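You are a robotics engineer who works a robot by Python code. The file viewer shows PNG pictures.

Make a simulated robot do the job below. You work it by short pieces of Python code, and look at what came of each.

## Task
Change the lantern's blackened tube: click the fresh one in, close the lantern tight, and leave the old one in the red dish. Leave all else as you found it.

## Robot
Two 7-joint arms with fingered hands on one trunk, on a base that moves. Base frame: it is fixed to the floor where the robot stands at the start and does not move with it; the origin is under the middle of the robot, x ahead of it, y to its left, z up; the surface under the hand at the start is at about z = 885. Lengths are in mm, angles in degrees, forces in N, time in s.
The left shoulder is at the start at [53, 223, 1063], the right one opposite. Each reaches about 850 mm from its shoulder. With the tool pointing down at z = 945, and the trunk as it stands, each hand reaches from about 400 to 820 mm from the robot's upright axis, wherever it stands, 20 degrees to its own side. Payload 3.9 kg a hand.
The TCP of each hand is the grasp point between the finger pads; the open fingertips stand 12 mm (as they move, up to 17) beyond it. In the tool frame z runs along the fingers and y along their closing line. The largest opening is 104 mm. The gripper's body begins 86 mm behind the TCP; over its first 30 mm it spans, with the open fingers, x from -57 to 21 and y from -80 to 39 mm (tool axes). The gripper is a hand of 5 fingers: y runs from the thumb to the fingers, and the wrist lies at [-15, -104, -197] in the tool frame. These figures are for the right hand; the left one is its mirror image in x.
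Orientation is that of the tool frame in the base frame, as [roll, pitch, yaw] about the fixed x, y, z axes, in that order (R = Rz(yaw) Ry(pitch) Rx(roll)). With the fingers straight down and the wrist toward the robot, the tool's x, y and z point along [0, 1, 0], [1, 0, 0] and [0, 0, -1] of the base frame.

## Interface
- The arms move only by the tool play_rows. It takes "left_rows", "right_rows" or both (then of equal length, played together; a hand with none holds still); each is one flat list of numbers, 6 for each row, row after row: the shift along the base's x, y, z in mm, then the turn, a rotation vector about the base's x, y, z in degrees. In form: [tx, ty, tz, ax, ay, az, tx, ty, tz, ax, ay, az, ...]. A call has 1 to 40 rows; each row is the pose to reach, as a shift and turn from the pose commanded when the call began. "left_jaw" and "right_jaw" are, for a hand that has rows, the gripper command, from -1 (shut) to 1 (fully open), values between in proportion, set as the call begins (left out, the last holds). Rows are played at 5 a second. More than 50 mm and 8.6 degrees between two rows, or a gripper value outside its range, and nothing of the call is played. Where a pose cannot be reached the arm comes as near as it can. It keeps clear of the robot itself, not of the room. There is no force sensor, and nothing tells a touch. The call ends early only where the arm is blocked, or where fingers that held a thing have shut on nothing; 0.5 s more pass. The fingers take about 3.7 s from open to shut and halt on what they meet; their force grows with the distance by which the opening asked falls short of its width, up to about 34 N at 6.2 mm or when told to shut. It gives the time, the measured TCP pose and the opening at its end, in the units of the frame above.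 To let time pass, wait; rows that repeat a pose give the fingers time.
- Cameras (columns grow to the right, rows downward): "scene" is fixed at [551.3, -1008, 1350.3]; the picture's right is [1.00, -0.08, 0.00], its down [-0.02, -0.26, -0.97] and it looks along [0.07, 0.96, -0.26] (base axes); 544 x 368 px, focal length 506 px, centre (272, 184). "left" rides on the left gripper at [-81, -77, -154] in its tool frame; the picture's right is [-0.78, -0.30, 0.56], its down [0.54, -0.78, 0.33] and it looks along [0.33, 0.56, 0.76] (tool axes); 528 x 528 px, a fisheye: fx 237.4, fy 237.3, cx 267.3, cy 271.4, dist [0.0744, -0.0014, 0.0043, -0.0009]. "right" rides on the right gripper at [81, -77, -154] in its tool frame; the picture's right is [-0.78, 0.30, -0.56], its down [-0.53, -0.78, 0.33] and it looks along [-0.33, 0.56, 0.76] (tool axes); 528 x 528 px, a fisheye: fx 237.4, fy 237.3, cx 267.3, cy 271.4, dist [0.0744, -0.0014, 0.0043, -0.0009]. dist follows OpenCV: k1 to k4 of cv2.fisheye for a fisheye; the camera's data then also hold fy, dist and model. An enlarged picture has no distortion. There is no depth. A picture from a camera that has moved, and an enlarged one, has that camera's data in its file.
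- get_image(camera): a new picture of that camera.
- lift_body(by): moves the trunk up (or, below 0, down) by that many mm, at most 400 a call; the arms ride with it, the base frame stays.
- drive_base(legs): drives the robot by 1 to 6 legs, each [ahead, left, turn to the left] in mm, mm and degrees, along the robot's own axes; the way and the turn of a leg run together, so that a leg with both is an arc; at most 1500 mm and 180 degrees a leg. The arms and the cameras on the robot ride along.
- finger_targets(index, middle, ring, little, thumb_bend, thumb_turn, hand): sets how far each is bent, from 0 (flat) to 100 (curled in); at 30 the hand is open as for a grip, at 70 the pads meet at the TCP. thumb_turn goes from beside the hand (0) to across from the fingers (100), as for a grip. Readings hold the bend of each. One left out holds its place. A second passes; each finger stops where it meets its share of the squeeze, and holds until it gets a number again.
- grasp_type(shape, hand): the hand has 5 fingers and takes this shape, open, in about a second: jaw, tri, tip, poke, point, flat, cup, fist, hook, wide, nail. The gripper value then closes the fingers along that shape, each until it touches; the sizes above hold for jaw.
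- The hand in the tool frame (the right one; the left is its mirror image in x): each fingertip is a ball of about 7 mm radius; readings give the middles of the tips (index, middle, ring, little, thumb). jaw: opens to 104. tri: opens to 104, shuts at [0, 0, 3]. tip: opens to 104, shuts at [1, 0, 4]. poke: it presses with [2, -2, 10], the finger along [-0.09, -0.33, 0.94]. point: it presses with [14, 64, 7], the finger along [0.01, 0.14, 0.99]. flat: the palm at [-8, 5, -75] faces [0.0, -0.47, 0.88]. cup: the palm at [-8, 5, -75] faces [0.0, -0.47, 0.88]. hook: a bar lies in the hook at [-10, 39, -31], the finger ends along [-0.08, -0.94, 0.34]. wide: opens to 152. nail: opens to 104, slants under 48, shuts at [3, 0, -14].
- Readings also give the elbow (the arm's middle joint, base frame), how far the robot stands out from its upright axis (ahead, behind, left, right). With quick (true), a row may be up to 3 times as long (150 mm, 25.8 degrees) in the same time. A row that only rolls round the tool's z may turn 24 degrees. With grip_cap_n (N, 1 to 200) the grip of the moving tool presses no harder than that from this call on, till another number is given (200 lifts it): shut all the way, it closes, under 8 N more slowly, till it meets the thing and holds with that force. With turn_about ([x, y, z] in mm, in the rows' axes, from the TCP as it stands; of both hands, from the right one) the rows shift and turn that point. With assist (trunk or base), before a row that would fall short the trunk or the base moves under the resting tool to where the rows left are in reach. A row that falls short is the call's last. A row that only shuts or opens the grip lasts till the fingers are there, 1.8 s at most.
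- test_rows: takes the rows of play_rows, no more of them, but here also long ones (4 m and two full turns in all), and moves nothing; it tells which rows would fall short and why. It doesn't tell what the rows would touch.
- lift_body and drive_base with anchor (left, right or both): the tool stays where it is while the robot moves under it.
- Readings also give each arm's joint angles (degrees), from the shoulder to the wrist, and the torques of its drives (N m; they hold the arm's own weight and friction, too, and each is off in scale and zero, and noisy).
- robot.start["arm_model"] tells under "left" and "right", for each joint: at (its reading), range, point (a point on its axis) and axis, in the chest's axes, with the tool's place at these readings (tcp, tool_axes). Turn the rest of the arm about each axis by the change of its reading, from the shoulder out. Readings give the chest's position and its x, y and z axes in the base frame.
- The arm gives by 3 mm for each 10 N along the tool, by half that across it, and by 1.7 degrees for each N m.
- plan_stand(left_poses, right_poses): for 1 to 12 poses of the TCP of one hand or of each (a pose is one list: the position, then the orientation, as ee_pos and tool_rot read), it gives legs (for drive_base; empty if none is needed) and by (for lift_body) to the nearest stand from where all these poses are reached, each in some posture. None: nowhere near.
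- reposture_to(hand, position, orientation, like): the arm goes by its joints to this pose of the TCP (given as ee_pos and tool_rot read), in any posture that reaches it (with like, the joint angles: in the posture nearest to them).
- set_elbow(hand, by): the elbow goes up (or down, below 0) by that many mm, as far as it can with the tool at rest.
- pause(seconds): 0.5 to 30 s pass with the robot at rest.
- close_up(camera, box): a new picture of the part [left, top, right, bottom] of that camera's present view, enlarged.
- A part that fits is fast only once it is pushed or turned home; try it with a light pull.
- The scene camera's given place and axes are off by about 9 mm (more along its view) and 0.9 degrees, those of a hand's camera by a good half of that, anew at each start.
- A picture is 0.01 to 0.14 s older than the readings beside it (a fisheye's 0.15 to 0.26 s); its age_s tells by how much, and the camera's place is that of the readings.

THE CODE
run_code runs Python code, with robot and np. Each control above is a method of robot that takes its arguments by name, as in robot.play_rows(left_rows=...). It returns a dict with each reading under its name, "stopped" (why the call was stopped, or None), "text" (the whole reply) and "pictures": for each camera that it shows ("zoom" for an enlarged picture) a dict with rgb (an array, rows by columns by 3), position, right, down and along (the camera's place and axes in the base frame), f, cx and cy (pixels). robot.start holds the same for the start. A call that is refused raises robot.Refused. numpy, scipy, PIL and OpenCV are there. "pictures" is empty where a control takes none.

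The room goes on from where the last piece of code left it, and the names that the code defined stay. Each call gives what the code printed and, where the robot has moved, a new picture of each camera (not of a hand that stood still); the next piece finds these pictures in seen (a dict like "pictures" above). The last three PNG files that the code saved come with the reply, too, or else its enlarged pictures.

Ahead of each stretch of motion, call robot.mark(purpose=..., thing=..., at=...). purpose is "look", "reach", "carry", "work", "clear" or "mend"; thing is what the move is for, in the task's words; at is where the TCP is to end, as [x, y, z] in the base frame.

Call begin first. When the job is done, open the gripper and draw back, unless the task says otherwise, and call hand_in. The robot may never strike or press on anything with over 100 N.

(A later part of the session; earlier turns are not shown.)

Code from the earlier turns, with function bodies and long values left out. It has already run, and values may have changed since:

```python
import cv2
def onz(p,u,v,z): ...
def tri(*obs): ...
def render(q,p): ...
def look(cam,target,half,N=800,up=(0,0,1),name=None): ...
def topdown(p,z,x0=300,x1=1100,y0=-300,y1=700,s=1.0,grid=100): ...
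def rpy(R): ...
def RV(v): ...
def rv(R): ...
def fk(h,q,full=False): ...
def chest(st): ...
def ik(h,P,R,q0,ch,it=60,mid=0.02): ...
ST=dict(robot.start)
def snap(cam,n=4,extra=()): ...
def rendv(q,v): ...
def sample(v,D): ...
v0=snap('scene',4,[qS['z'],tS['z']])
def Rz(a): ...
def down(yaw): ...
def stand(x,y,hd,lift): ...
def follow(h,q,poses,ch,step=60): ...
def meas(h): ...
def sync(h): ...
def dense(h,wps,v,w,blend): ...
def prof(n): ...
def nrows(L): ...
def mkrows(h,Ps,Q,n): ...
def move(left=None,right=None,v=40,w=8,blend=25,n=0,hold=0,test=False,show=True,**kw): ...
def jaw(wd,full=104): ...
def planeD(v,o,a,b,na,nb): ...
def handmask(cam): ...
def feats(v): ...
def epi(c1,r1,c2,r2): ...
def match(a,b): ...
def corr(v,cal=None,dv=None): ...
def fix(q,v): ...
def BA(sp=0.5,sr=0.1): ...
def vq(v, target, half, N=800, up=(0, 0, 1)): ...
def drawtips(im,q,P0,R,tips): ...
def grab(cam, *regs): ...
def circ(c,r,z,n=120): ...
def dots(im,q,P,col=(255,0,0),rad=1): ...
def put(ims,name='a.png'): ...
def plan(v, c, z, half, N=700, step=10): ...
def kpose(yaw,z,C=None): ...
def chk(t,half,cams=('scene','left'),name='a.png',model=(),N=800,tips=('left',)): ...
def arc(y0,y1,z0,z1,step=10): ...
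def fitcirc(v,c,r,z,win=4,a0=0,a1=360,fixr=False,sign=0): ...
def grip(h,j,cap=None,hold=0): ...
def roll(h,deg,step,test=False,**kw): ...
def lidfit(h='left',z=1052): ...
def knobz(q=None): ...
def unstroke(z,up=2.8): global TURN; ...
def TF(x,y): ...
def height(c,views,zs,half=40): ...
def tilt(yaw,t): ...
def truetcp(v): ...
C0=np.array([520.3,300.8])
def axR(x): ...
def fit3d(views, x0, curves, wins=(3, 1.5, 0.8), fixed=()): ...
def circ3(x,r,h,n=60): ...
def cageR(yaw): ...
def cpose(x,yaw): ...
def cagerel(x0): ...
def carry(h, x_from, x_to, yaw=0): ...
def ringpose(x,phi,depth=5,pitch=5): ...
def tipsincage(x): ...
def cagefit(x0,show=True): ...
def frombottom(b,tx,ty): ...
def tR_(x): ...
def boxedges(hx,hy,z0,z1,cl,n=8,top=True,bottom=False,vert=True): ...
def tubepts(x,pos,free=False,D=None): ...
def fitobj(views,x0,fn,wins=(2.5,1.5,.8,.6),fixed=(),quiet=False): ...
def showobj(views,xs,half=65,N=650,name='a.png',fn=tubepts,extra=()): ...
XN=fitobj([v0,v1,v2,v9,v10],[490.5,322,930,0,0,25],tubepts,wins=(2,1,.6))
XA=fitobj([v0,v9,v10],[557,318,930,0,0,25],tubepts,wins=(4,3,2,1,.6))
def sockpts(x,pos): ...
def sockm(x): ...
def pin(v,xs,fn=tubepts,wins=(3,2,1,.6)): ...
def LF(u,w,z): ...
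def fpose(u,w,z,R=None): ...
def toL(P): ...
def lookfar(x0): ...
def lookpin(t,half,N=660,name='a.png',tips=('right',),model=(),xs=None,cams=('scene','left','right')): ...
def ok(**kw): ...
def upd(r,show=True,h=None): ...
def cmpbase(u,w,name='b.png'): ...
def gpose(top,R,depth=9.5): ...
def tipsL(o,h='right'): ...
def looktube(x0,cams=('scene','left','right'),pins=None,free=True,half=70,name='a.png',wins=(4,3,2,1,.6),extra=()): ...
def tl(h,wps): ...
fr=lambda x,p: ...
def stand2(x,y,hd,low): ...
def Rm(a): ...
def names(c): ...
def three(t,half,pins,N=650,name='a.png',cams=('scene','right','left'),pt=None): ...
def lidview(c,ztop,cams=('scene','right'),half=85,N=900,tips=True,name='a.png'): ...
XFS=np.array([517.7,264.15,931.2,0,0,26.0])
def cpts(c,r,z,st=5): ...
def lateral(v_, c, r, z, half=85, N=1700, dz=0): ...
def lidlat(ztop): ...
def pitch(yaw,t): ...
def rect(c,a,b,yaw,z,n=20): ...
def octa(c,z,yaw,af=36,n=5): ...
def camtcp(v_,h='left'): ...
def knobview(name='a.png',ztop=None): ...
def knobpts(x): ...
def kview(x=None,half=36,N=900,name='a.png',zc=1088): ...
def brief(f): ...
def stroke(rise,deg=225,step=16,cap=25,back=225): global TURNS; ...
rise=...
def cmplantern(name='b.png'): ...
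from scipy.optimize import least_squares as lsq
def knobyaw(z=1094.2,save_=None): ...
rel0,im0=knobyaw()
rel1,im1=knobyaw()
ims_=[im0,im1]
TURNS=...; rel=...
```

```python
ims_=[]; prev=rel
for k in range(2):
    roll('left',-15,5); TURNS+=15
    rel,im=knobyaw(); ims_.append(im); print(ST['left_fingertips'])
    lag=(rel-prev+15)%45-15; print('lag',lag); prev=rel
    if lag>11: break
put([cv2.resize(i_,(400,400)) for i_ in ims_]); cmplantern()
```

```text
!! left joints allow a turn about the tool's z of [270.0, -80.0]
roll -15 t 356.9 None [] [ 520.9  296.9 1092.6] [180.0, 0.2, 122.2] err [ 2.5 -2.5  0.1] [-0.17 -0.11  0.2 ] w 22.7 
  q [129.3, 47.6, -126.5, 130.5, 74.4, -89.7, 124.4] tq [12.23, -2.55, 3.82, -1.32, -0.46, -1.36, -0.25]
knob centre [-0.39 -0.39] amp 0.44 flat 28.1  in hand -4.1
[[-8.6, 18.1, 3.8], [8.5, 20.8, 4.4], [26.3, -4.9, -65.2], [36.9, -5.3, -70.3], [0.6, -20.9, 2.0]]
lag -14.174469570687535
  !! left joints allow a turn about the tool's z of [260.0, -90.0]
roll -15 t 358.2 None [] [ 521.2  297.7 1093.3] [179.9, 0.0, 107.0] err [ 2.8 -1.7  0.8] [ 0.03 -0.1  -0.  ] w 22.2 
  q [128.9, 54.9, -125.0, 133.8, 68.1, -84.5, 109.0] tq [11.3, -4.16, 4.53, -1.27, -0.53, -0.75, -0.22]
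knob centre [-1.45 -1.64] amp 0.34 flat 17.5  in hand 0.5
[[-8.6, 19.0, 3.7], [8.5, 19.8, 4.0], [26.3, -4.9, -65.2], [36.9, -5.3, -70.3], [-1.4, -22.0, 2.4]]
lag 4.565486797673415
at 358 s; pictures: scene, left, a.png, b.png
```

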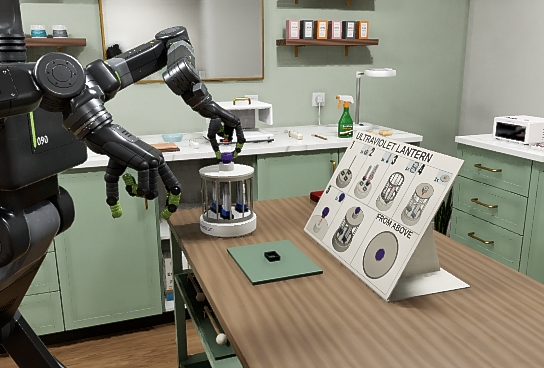

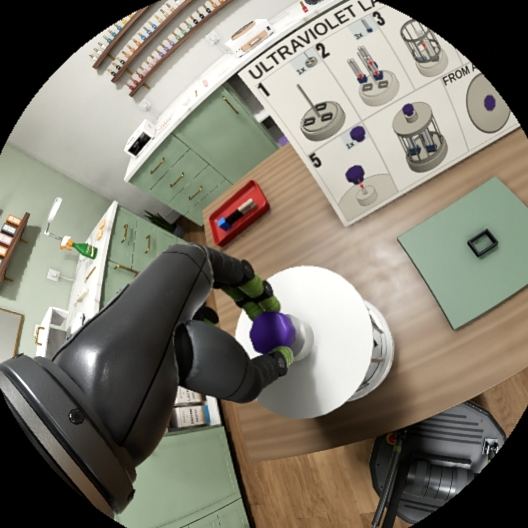

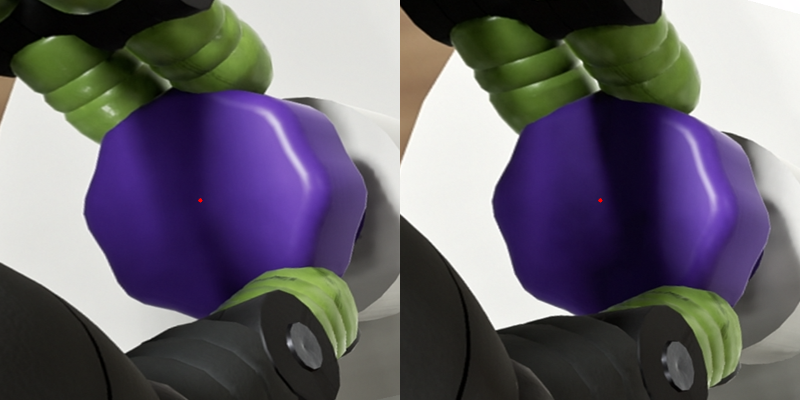

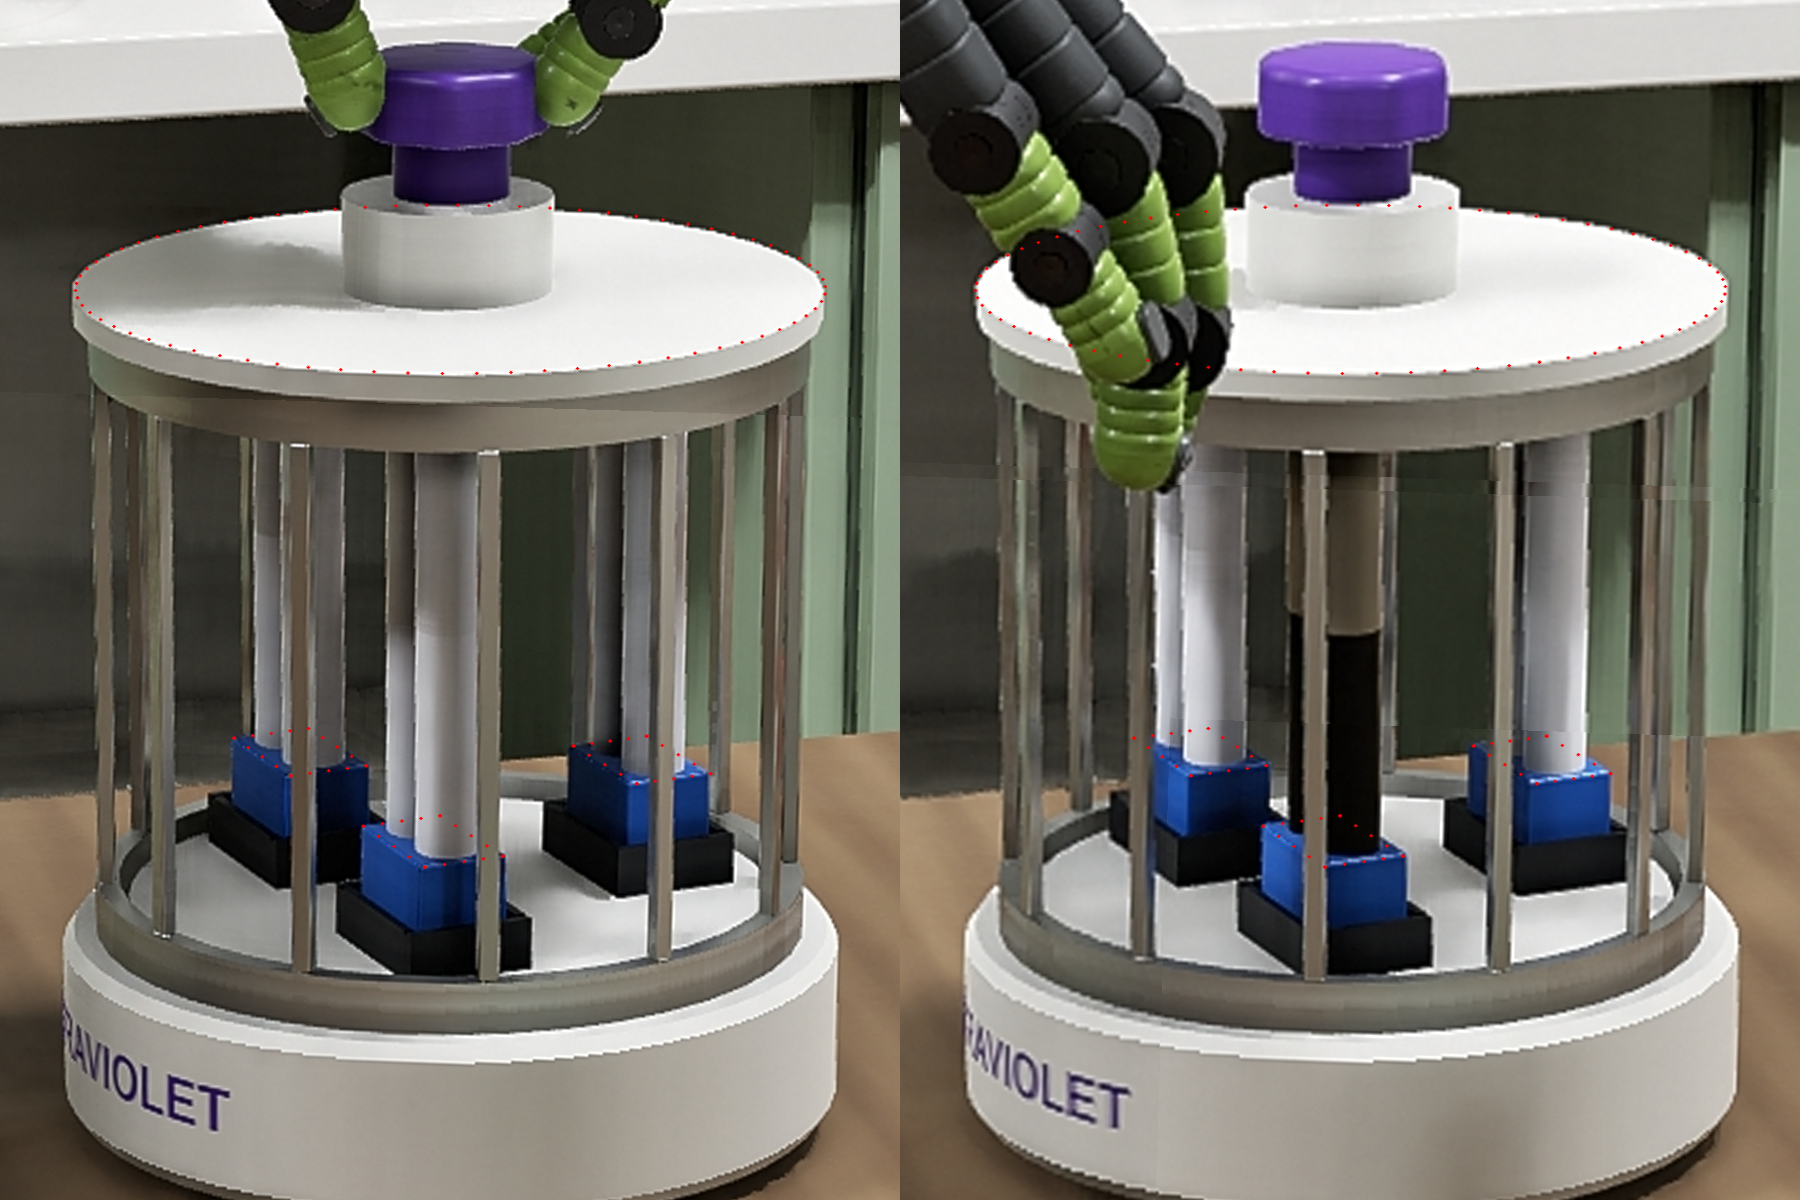

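```python
ims_=[]
for k in range(4):
    roll('left',-15,5); TURNS+=15
    rel,im=knobyaw(); ims_.append(im); print(ST['left_fingertips'])
    lag=(rel-prev+15)%45-15; print('lag',lag); prev=rel
    if lag>11 or ST['left_joint torques'][6]<-0.45: break
put([cv2.resize(i_,(400,400)) for i_ in ims_]); cmplantern()
```

```text
!! left joints allow a turn about the tool's z of [240.0, -110.0]
roll -15 t 359.5 None [] [ 520.3  298.5 1092.4] [-180.0, -0.2, 92.0] err [ 1.9 -0.9 -0.1] [ 0.2   0.01 -0.  ] w 22.2 
  q [127.7, 62.2, -123.3, 135.3, 64.6, -77.3, 91.5] tq [9.2, -4.15, 4.64, -1.57, -0.7, -0.84, -0.25]
knob centre [ 0.23 -7.8 ] amp 1.15 flat 3.7  in hand 1.7
[[-9.8, 18.2, 4.8], [8.5, 19.8, 4.0], [24.6, -3.5, -66.0], [36.8, -5.1, -71.0], [-1.4, -21.0, 3.3]]
lag 1.208216708805935
  !! left joints allow a turn about the tool's z of [230.0, -120.0]
roll -15 t 360.8 None [] [ 520.   298.7 1092.5] [-179.9, -0.2, 77.1] err [ 1.6 -0.7  0. ] [0.22 0.05 0.1 ] w 21.8 
  q [127.7, 68.3, -122.9, 134.8, 65.7, -68.7, 72.8] tq [9.75, -4.27, 5.85, -2.62, -1.11, -0.46, -0.27]
knob centre [ 0.19 -0.72] amp 0.48 flat 35.4  in hand 3.3
[[-9.8, 18.2, 4.8], [8.5, 19.8, 4.0], [24.6, -3.5, -66.0], [36.8, -5.1, -71.0], [-1.4, -21.0, 3.3]]
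lag 1.5652143370928115
  !! left joints allow a turn about the tool's z of [210.0, -140.0]
roll -15 t 362.2 None [] [ 518.9  299.3 1092.8] [-180.0, -0.2, 61.9] err [ 0.5 -0.1  0.3] [ 0.18 -0.09 -0.1 ] w 21.8 
  q [128.9, 73.0, -124.2, 132.5, 71.7, -59.5, 51.4] tq [9.14, -5.43, 5.34, -2.42, -0.91, -0.17, -0.28]
knob centre [ 2.27 -0.09] amp 0.48 flat 20.1  in hand 3.2
[[-9.8, 18.2, 4.8], [8.5, 19.8, 4.0], [24.6, -3.5, -66.0], [36.8, -5.1, -71.0], [-1.4, -21.0, 3.3]]
lag -0.09465569092839132
  !! left joints allow a turn about the tool's z of [200.0, -150.0]
roll -15 t 363.7 None [] [ 518.6  299.6 1092.8] [179.9, -0.1, 47.1] err [0.2 0.2 0.3] [ 0.01 -0.14  0.1 ] w 21.8 
  q [124.4, 76.2, -119.4, 128.6, 82.3, -54.4, 27.5] tq [8.58, -4.83, 6.11, -1.72, -0.89, 0.48, -0.2]
knob centre [-0.36 -0.67] amp 0.42 flat 6.0  in hand 3.9
[[-9.8, 18.2, 4.8], [8.5, 19.8, 4.0], [24.6, -3.5, -66.0], [36.8, -5.1, -71.0], [-1.4, -21.0, 3.3]]
lag 0.7489922483805387
at 364 s; pictures: scene, left, a.png, b.png
```

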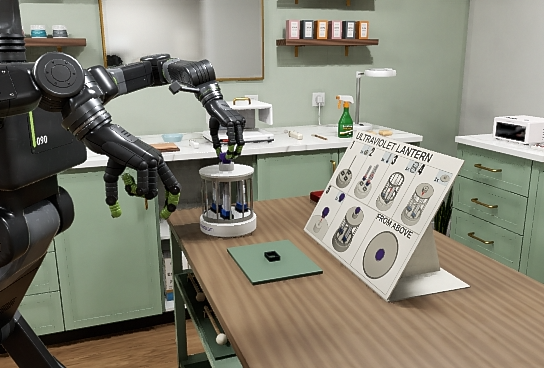

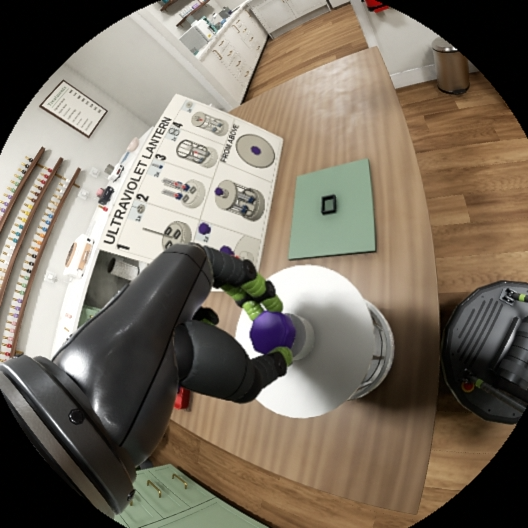

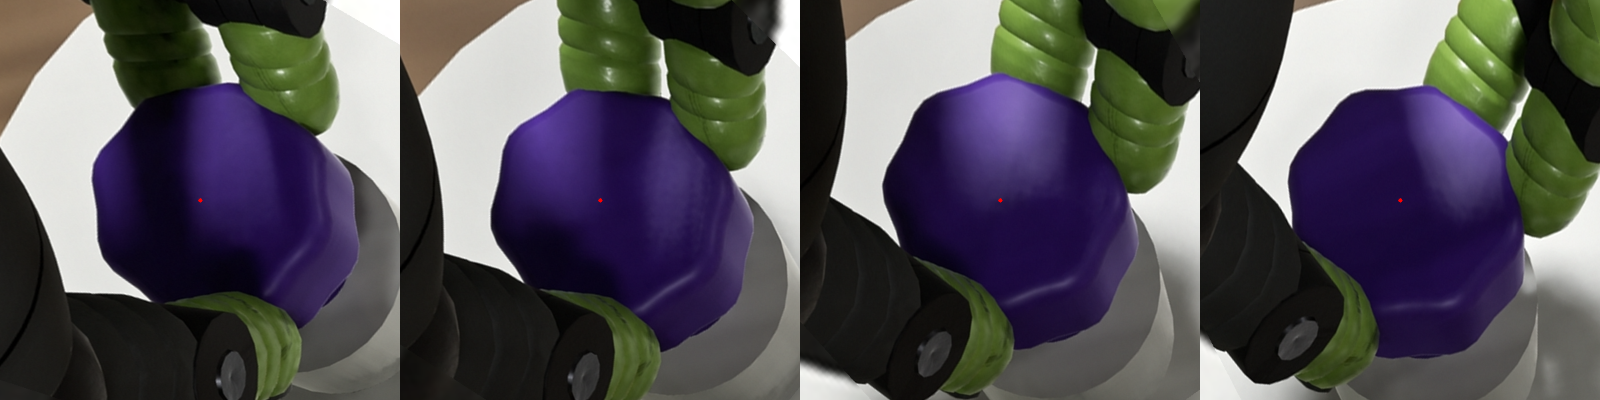

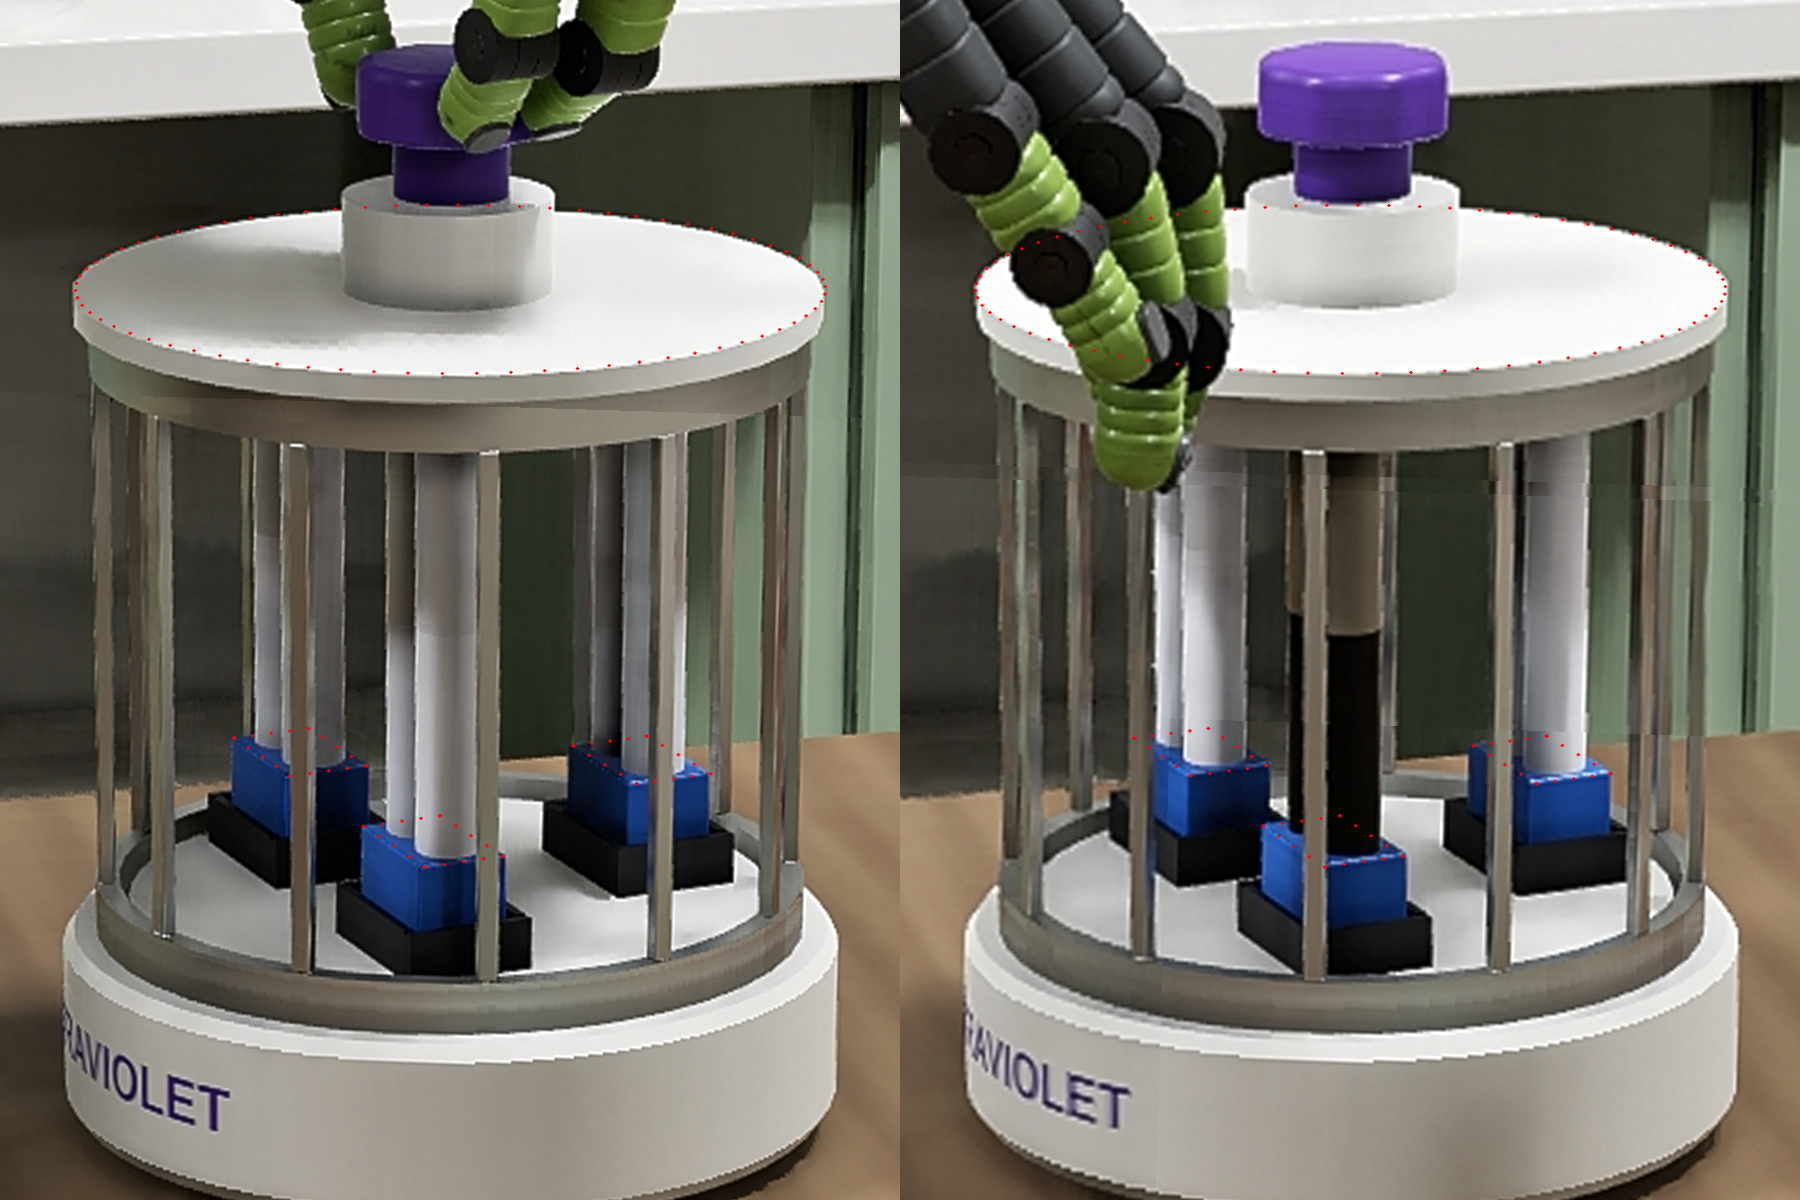

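```python
A=robot.start['arm_model']['left']
def ktq(q,t):
    R_=np.eye(3); ax=[]
    for i in range(7):
        a=np.array(A['axis'][i]); ax.append(R_@a); R_=R_@RV(a*(q[i]-A['at'][i]))
    Tm=R_@np.array(A['tool_axes']).T
    J=np.array(ax[4:])@Tm; M=np.linalg.solve(J,np.array(t[4:]))
    return M.round(2), round(float(M@np.array([-15,104,200.])/200),2)
log=[('free182',[123.3,33.7,-125.4,107.8,105.3,-104.9,168.4],[13.98,-2.59,4.96,-2.28,-0.08,-0.84,-0.03]),
('free60',[77.2,96.3,-102.9,123.4,60.5,-32.8,24.9],[5.24,3.37,5.78,1.44,-0.14,0.77,-0.06]),
('225',[110.4,57.6,-110.2,93.3,137.6,-84.1,-88.1],[14.18,-2.89,6.68,-1.81,0.36,-0.19,-0.07]),
('450',[111.0,58.4,-110.9,94.5,137.4,-83.5,-88.3],[13.35,-3.22,6.5,-1.8,0.09,0.18,-0.18]),
('675',[111.1,58.4,-111.3,94.5,137.6,-83.3,-88.5],[13.47,-3.1,6.68,-1.69,0.16,0.83,-0.24]),
('900',[110.7,58.5,-110.8,94.5,137.5,-83.5,-88.3],[13.25,-4.11,6.86,-1.87,0.57,1.13,-0.31]),
('1125',[109.7,58.6,-109.8,94.6,137.1,-83.7,-87.6],[13.26,-3.87,6.78,-1.1,0.85,0.56,-0.15]),
('1350',[112.4,58.0,-113.5,94.2,138.5,-82.4,-89.2],[13.44,-3.92,6.87,-2.9,-0.06,0.97,-0.3]),
('1395',[127.3,42.8,-125.2,125.9,81.6,-95.4,136.8],[10.8,-3.19,3.84,-1.18,0.15,-1.0,-0.21]),
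('1410',[129.3,47.6,-126.5,130.5,74.4,-89.7,124.4],[12.23,-2.55,3.82,-1.32,-0.46,-1.36,-0.25]),
('1425',[128.9,54.9,-125.0,133.8,68.1,-84.5,109.0],[11.3,-4.16,4.53,-1.27,-0.53,-0.75,-0.22]),
('1440',[127.7,62.2,-123.3,135.3,64.6,-77.3,91.5],[9.2,-4.15,4.64,-1.57,-0.7,-0.84,-0.25]),
('1455',[127.7,68.3,-122.9,134.8,65.7,-68.7,72.8],[9.75,-4.27,5.85,-2.62,-1.11,-0.46,-0.27]),
('1470',[128.9,73.0,-124.2,132.5,71.7,-59.5,51.4],[9.14,-5.43,5.34,-2.42,-0.91,-0.17,-0.28]),
('1485',ST['left_joint angles'],ST['left_joint torques'])]
for n_,q_,t_ in log: print(n_,ktq(q_,t_))
def kcmp(name='a.png'):
    vs=grab('scene',(LF(0,0,1078),32)); oo=[]
    for v_ in (vs,v0):
        q=vq(v_,LF(0,0,1078),26,900); im=q['rgb'].copy(); dots(im,q,cpts(C0,20,1070,6),(255,0,0),1); dots(im,q,cpts(C0,11,1070,10),(255,255,0),1); dots(im,q,cpts(C0,17,1095,10),(255,255,0),1); oo.append(im)
    put(oo,name)
kcmp()
```

```text
free182 (array([-0.84,  0.08, -0.02]), 0.08)
free60 (array([-0.77, -0.1 ,  0.15]), 0.16)
225 (array([-0.36, -0.12,  0.18]), 0.14)
450 (array([-0.12,  0.25,  0.04]), 0.18)
675 (array([-0.21,  0.8 , -0.3 ]), 0.13)
900 (array([-0.64,  1.07, -0.42]), 0.19)
1125 (array([-0.89,  0.51, -0.19]), 0.14)
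1350 (array([ 0.01,  0.96, -0.34]), 0.15)
1395 (array([-0.64,  0.75, -0.3 ]), 0.14)
1410 (array([-1.15,  0.84, -0.32]), 0.2)
1425 (array([-0.73,  0.57, -0.15]), 0.2)
1440 (array([-0.68,  0.81, -0.3 ]), 0.18)
1455 (array([-0.9 ,  0.77, -0.24]), 0.23)
1470 (array([-0.59,  0.72, -0.19]), 0.23)
1485 (array([-0.87,  0.62, -0.21]), 0.17)
at 364 s; pictures: a.png
```

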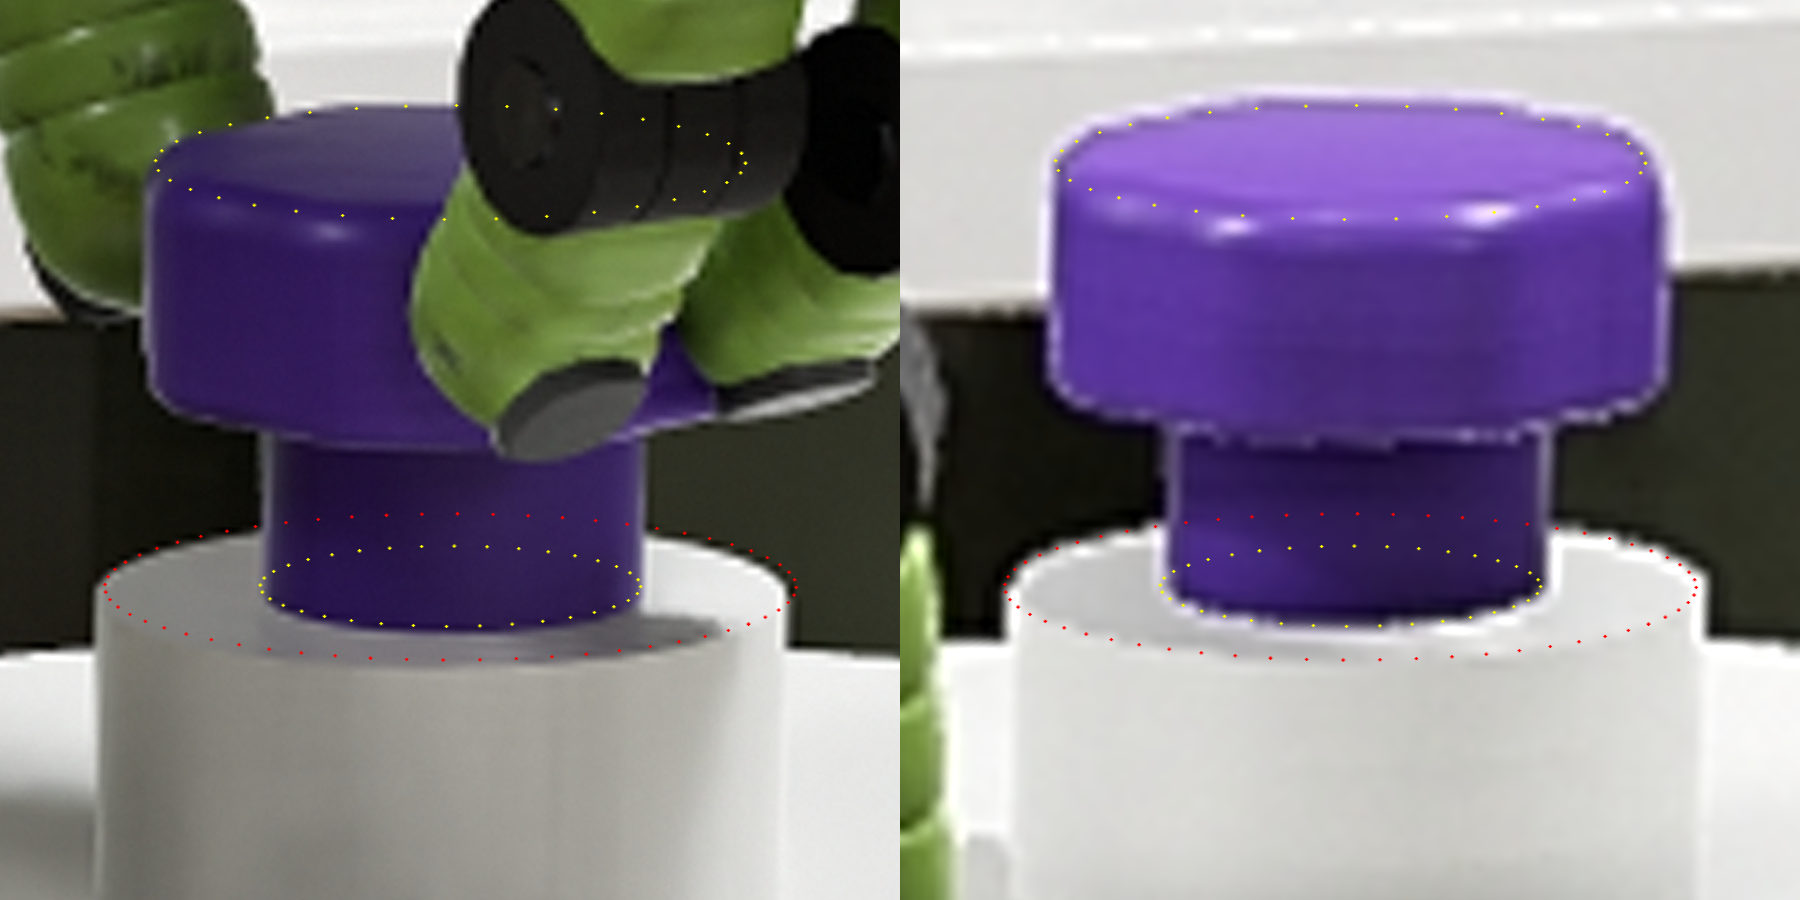

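```python
ims_=[]
for k in range(4):
    roll('left',-22.5,6); TURNS+=22.5
    rel,im=knobyaw(); ims_.append(im); tq_=ktq(ST['left_joint angles'],ST['left_joint torques']); print(ST['left_fingertips'],tq_)
    lag=(rel-prev+15)%45-15; print('lag',lag,TURNS); prev=rel
    if lag>9 or tq_[1]>0.45: break
put([cv2.resize(i_,(400,400)) for i_ in ims_],'c.png'); kcmp(); cmplantern()
```

```text
!! left joints allow a turn about the tool's z of [180.0, -160.0]
roll -22.5 t 365.0 None [] [ 519.1  299.7 1092.9] [-180.0, -0.1, 24.7] err [0.7 0.3 0.4] [ 0.04 -0.09  0.2 ] w 21.7 
  q [120.6, 76.0, -116.4, 120.6, 103.4, -52.6, -9.6] tq [9.47, -5.35, 7.03, -2.09, -0.38, 0.8, -0.28]
knob centre [-1.31 -0.62] amp 0.43 flat 30.4  in hand 5.7
[[-9.8, 18.2, 4.8], [8.5, 19.8, 4.0], [24.6, -3.5, -66.0], [36.8, -5.1, -71.0], [-2.1, -21.4, 2.4]] (array([-0.74,  0.48, -0.01]), 0.29)
lag 1.7544174043579126 1507.5
  !! left joints allow a turn about the tool's z of [150.0, -200.0]
roll -22.5 t 366.5 None [] [ 519.6  299.9 1092.8] [180.0, 0.0, 2.2] err [1.2 0.5 0.3] [ 0.  -0.   0.2] w 21.7 
  q [117.1, 71.7, -114.7, 111.3, 122.1, -58.8, -42.6] tq [10.88, -5.25, 7.32, -1.63, 0.24, 0.9, -0.29]
knob centre [ 0.79 -1.31] amp 0.50 flat 15.5  in hand 13.3
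[[-8.2, 17.9, 3.8], [10.0, 18.8, 4.2], [24.6, -3.5, -66.0], [36.8, -5.1, -71.0], [-3.4, -21.0, 2.9]] (array([-0.97,  0.39,  0.07]), 0.34)
lag 7.605119792679655 1530.0
  !! left joints allow a turn about the tool's z of [130.0, -220.0]
roll -22.5 t 368.1 None [] [ 520.4  300.1 1092.4] [179.9, 0.1, -19.8] err [ 2.   0.7 -0.1] [-0.06  0.13  0.7 ] w 22.7 
  q [112.8, 65.6, -112.0, 102.3, 132.6, -70.1, -67.4] tq [11.83, -5.04, 7.19, -1.27, 0.49, 1.09, -0.59]
knob centre [-0.16  2.  ] amp 0.95 flat 34.6  in hand 9.4
[[-8.3, 18.8, 3.5], [10.8, 19.5, 4.6], [24.6, -3.5, -66.0], [36.8, -5.1, -71.0], [-4.5, -19.8, 3.5]] (array([-1.1 ,  0.93,  0.04]), 0.6)
lag -3.8983984704326318 1552.5
at 368 s; pictures: scene, left, c.png, a.png, b.png
```

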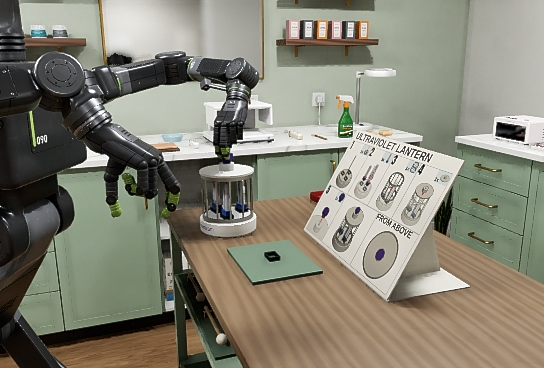

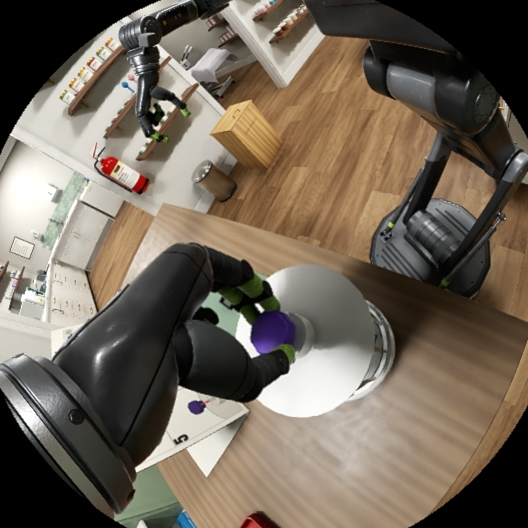

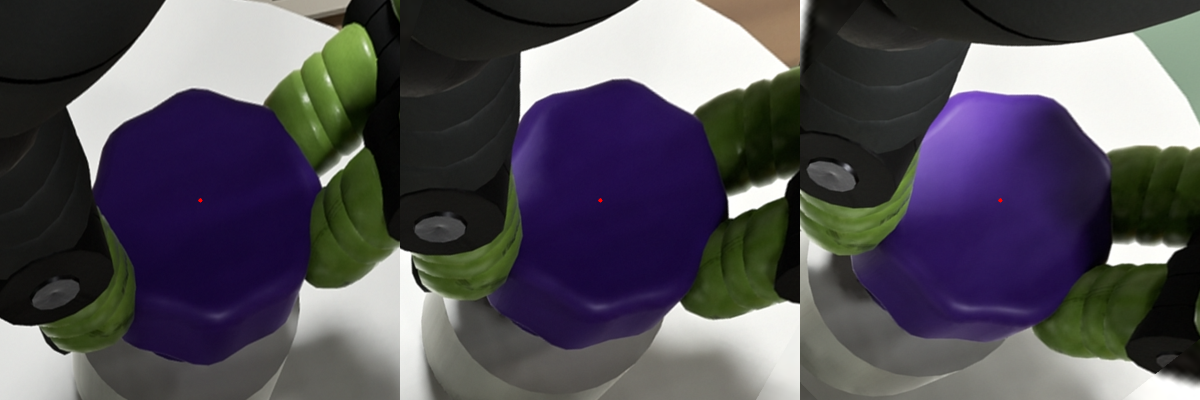

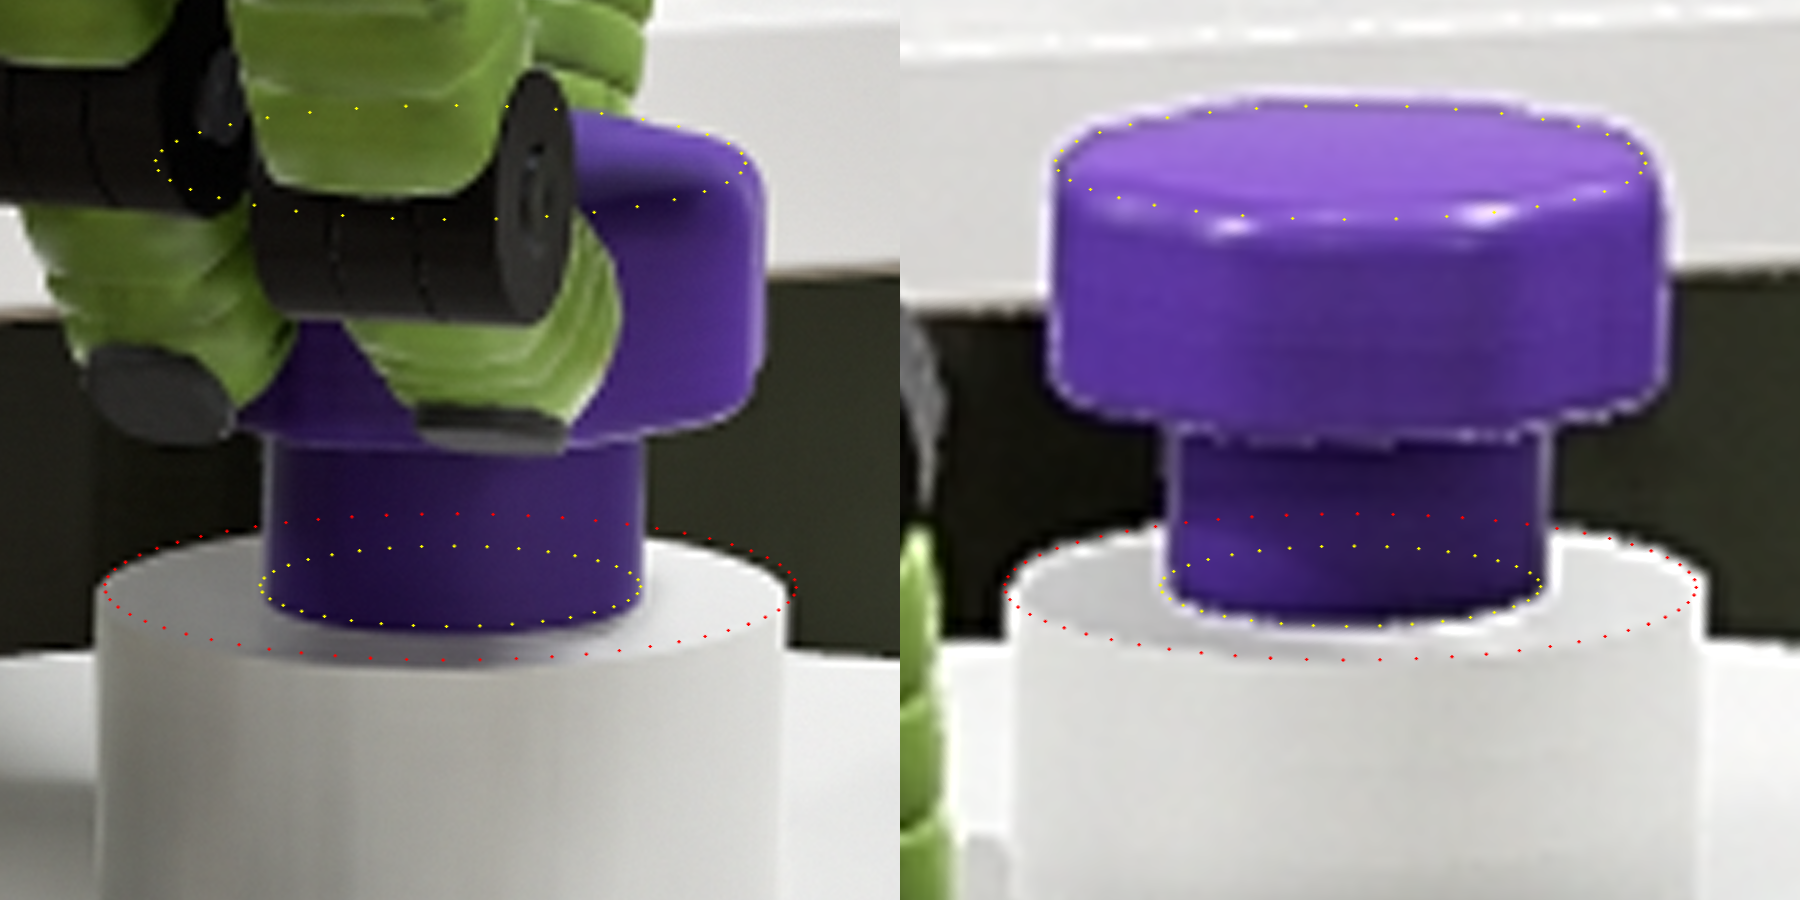

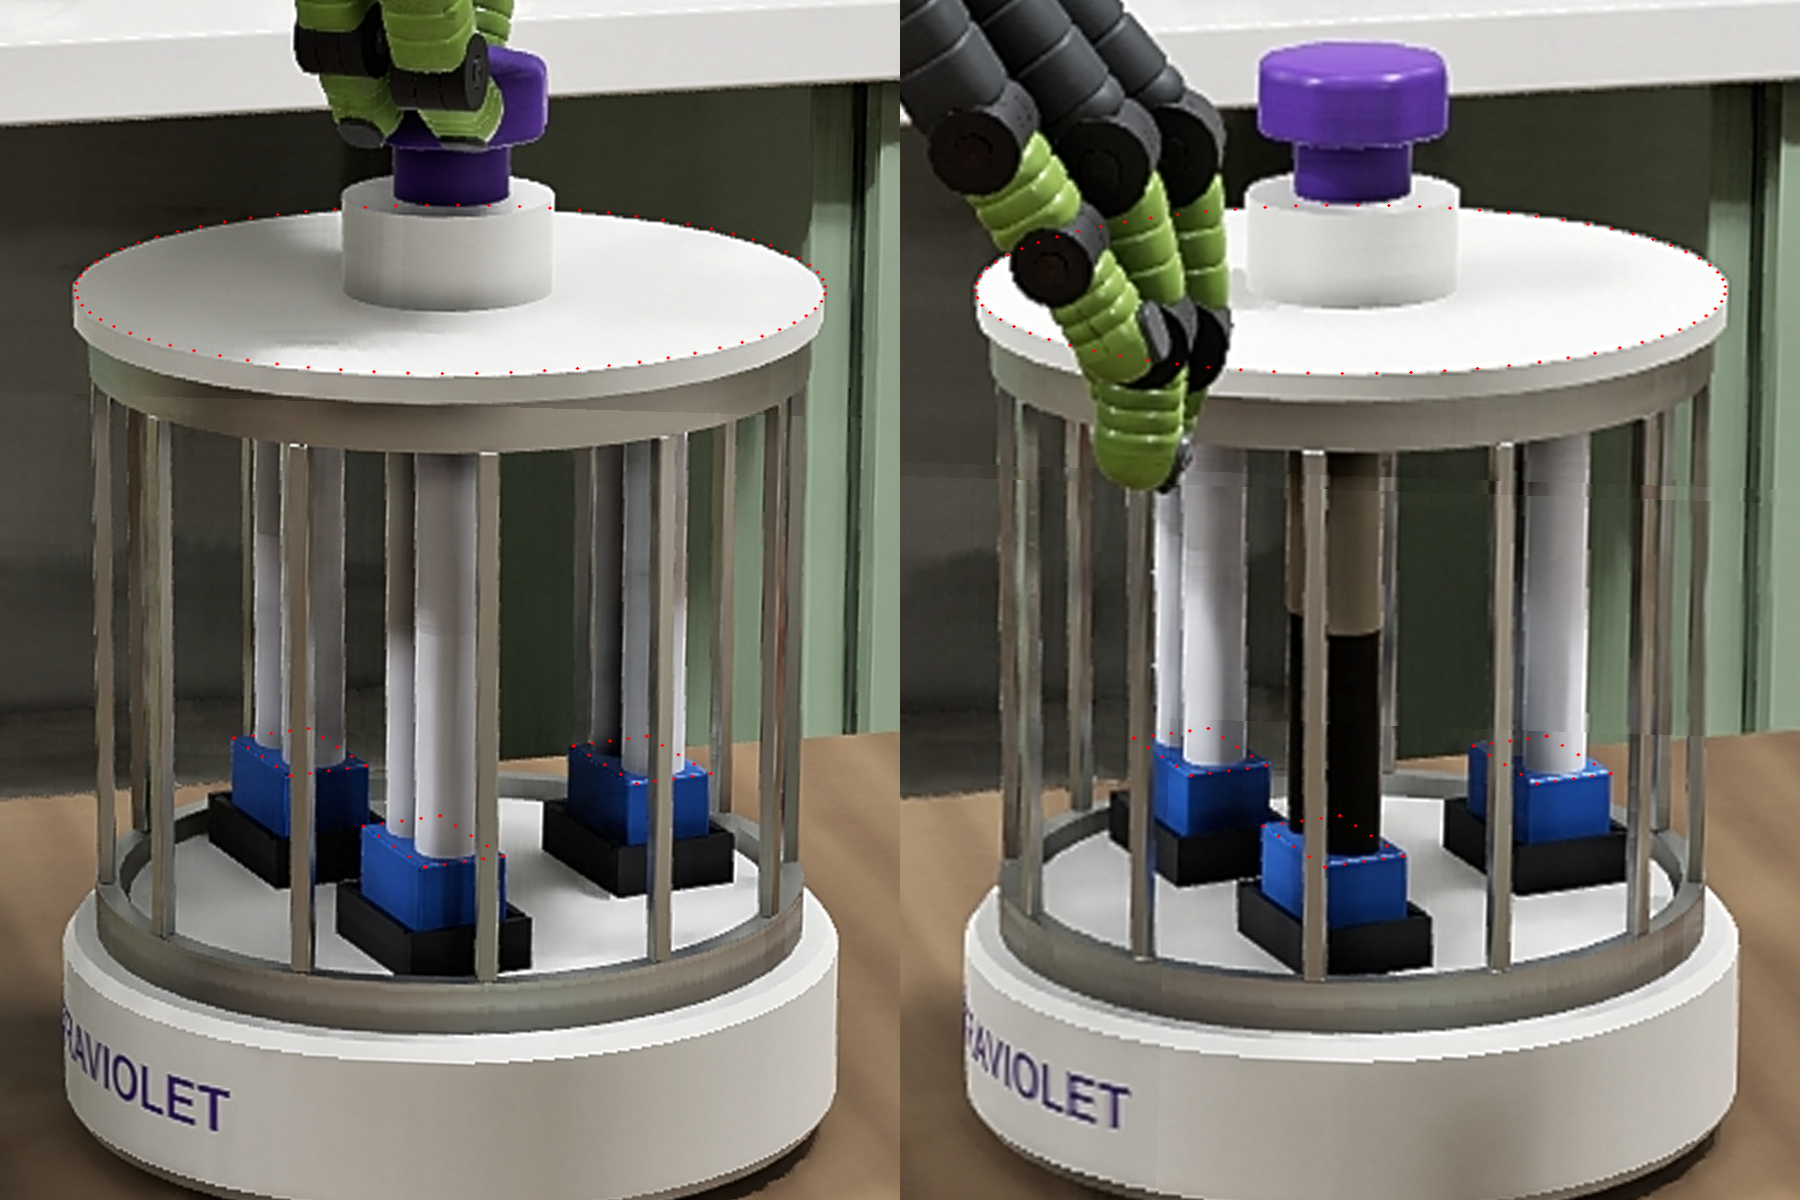

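```python
def knobyaw2(z=1094.2):
    vl=grab('left',(LF(0,0,1090),36)); N=600; half=30
    im=plan(vl,C0,z,half,N,step=1000); im=im if isinstance(im,np.ndarray) else im['rgb']
    f=im.astype(float); m=((f[...,2]-f[...,1]>10)&(f[...,2]>1.4*f[...,1])).astype(np.uint8)
    m=cv2.morphologyEx(m,cv2.MORPH_CLOSE,np.ones((9,9),np.uint8))
    cs,_=cv2.findContours(m,cv2.RETR_EXTERNAL,cv2.CHAIN_APPROX_NONE); c=max(cs,key=len)[:,0,:].astype(float)
    XY=np.c_[-(c[:,1]-N/2),-(c[:,0]-N/2)]*2*half/N
    d=np.array(C0[:2])-corr(vl)[0][:2]; a0=np.arctan2(d[1],d[0])
    th=(np.arctan2(XY[:,1],XY[:,0])-a0+np.pi)%(2*np.pi)-np.pi
    sel=(th>np.radians(-80))&(th<np.radians(48)); P=XY[sel]
    def res(p):
        D=P-p[:2]; t=np.arctan2(D[:,1],D[:,0]); return np.hypot(*D.T)-p[2]-p[3]*np.cos(8*t)-p[4]*np.sin(8*t)
    s=lsq(lambda p:np.r_[res(p),3*(p[2]-16.8)],[0,0,17,0,0],loss='soft_l1',f_scale=0.2).x
    flat=(np.degrees(np.arctan2(s[4],s[3]))/8+45)%45-22.5
    print('knob',s.round(2),'flat %.1f'%flat); return flat,im
f0,i0=knobyaw2()
roll('left',-12,3); TURNS+=12
f1,i1=knobyaw2(); print(ST['left_fingertips'],ktq(ST['left_joint angles'],ST['left_joint torques']))
put([i0,i1],'c.png'); cmplantern()
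```

```text
knob [-0.17 -0.18 16.44 -0.43  0.15] flat -2.4
  !! left joints allow a turn about the tool's z of [120.0, -230.0]
roll -12 t 369.6 None [] [ 520.7  300.5 1092.5] [-180.0, 0.0, -31.5] err [2.3 1.1 0. ] [ 0. -0.  1.] w 22.7 
  q [110.3, 62.2, -109.7, 98.1, 134.9, -77.3, -78.0] tq [12.31, -5.51, 7.38, 0.21, 1.3, 0.5, -0.49]
knob [ 2.37 -0.2  16.66  0.23  0.38] flat -15.1
[[-6.4, 19.0, 4.4], [10.8, 19.5, 4.6], [24.6, -3.5, -66.0], [36.8, -5.1, -71.0], [-3.7, -20.9, 3.8]] (array([-1.52,  0.45,  0.28]), 0.62)
at 370 s; pictures: scene, left, c.png, b.png
```

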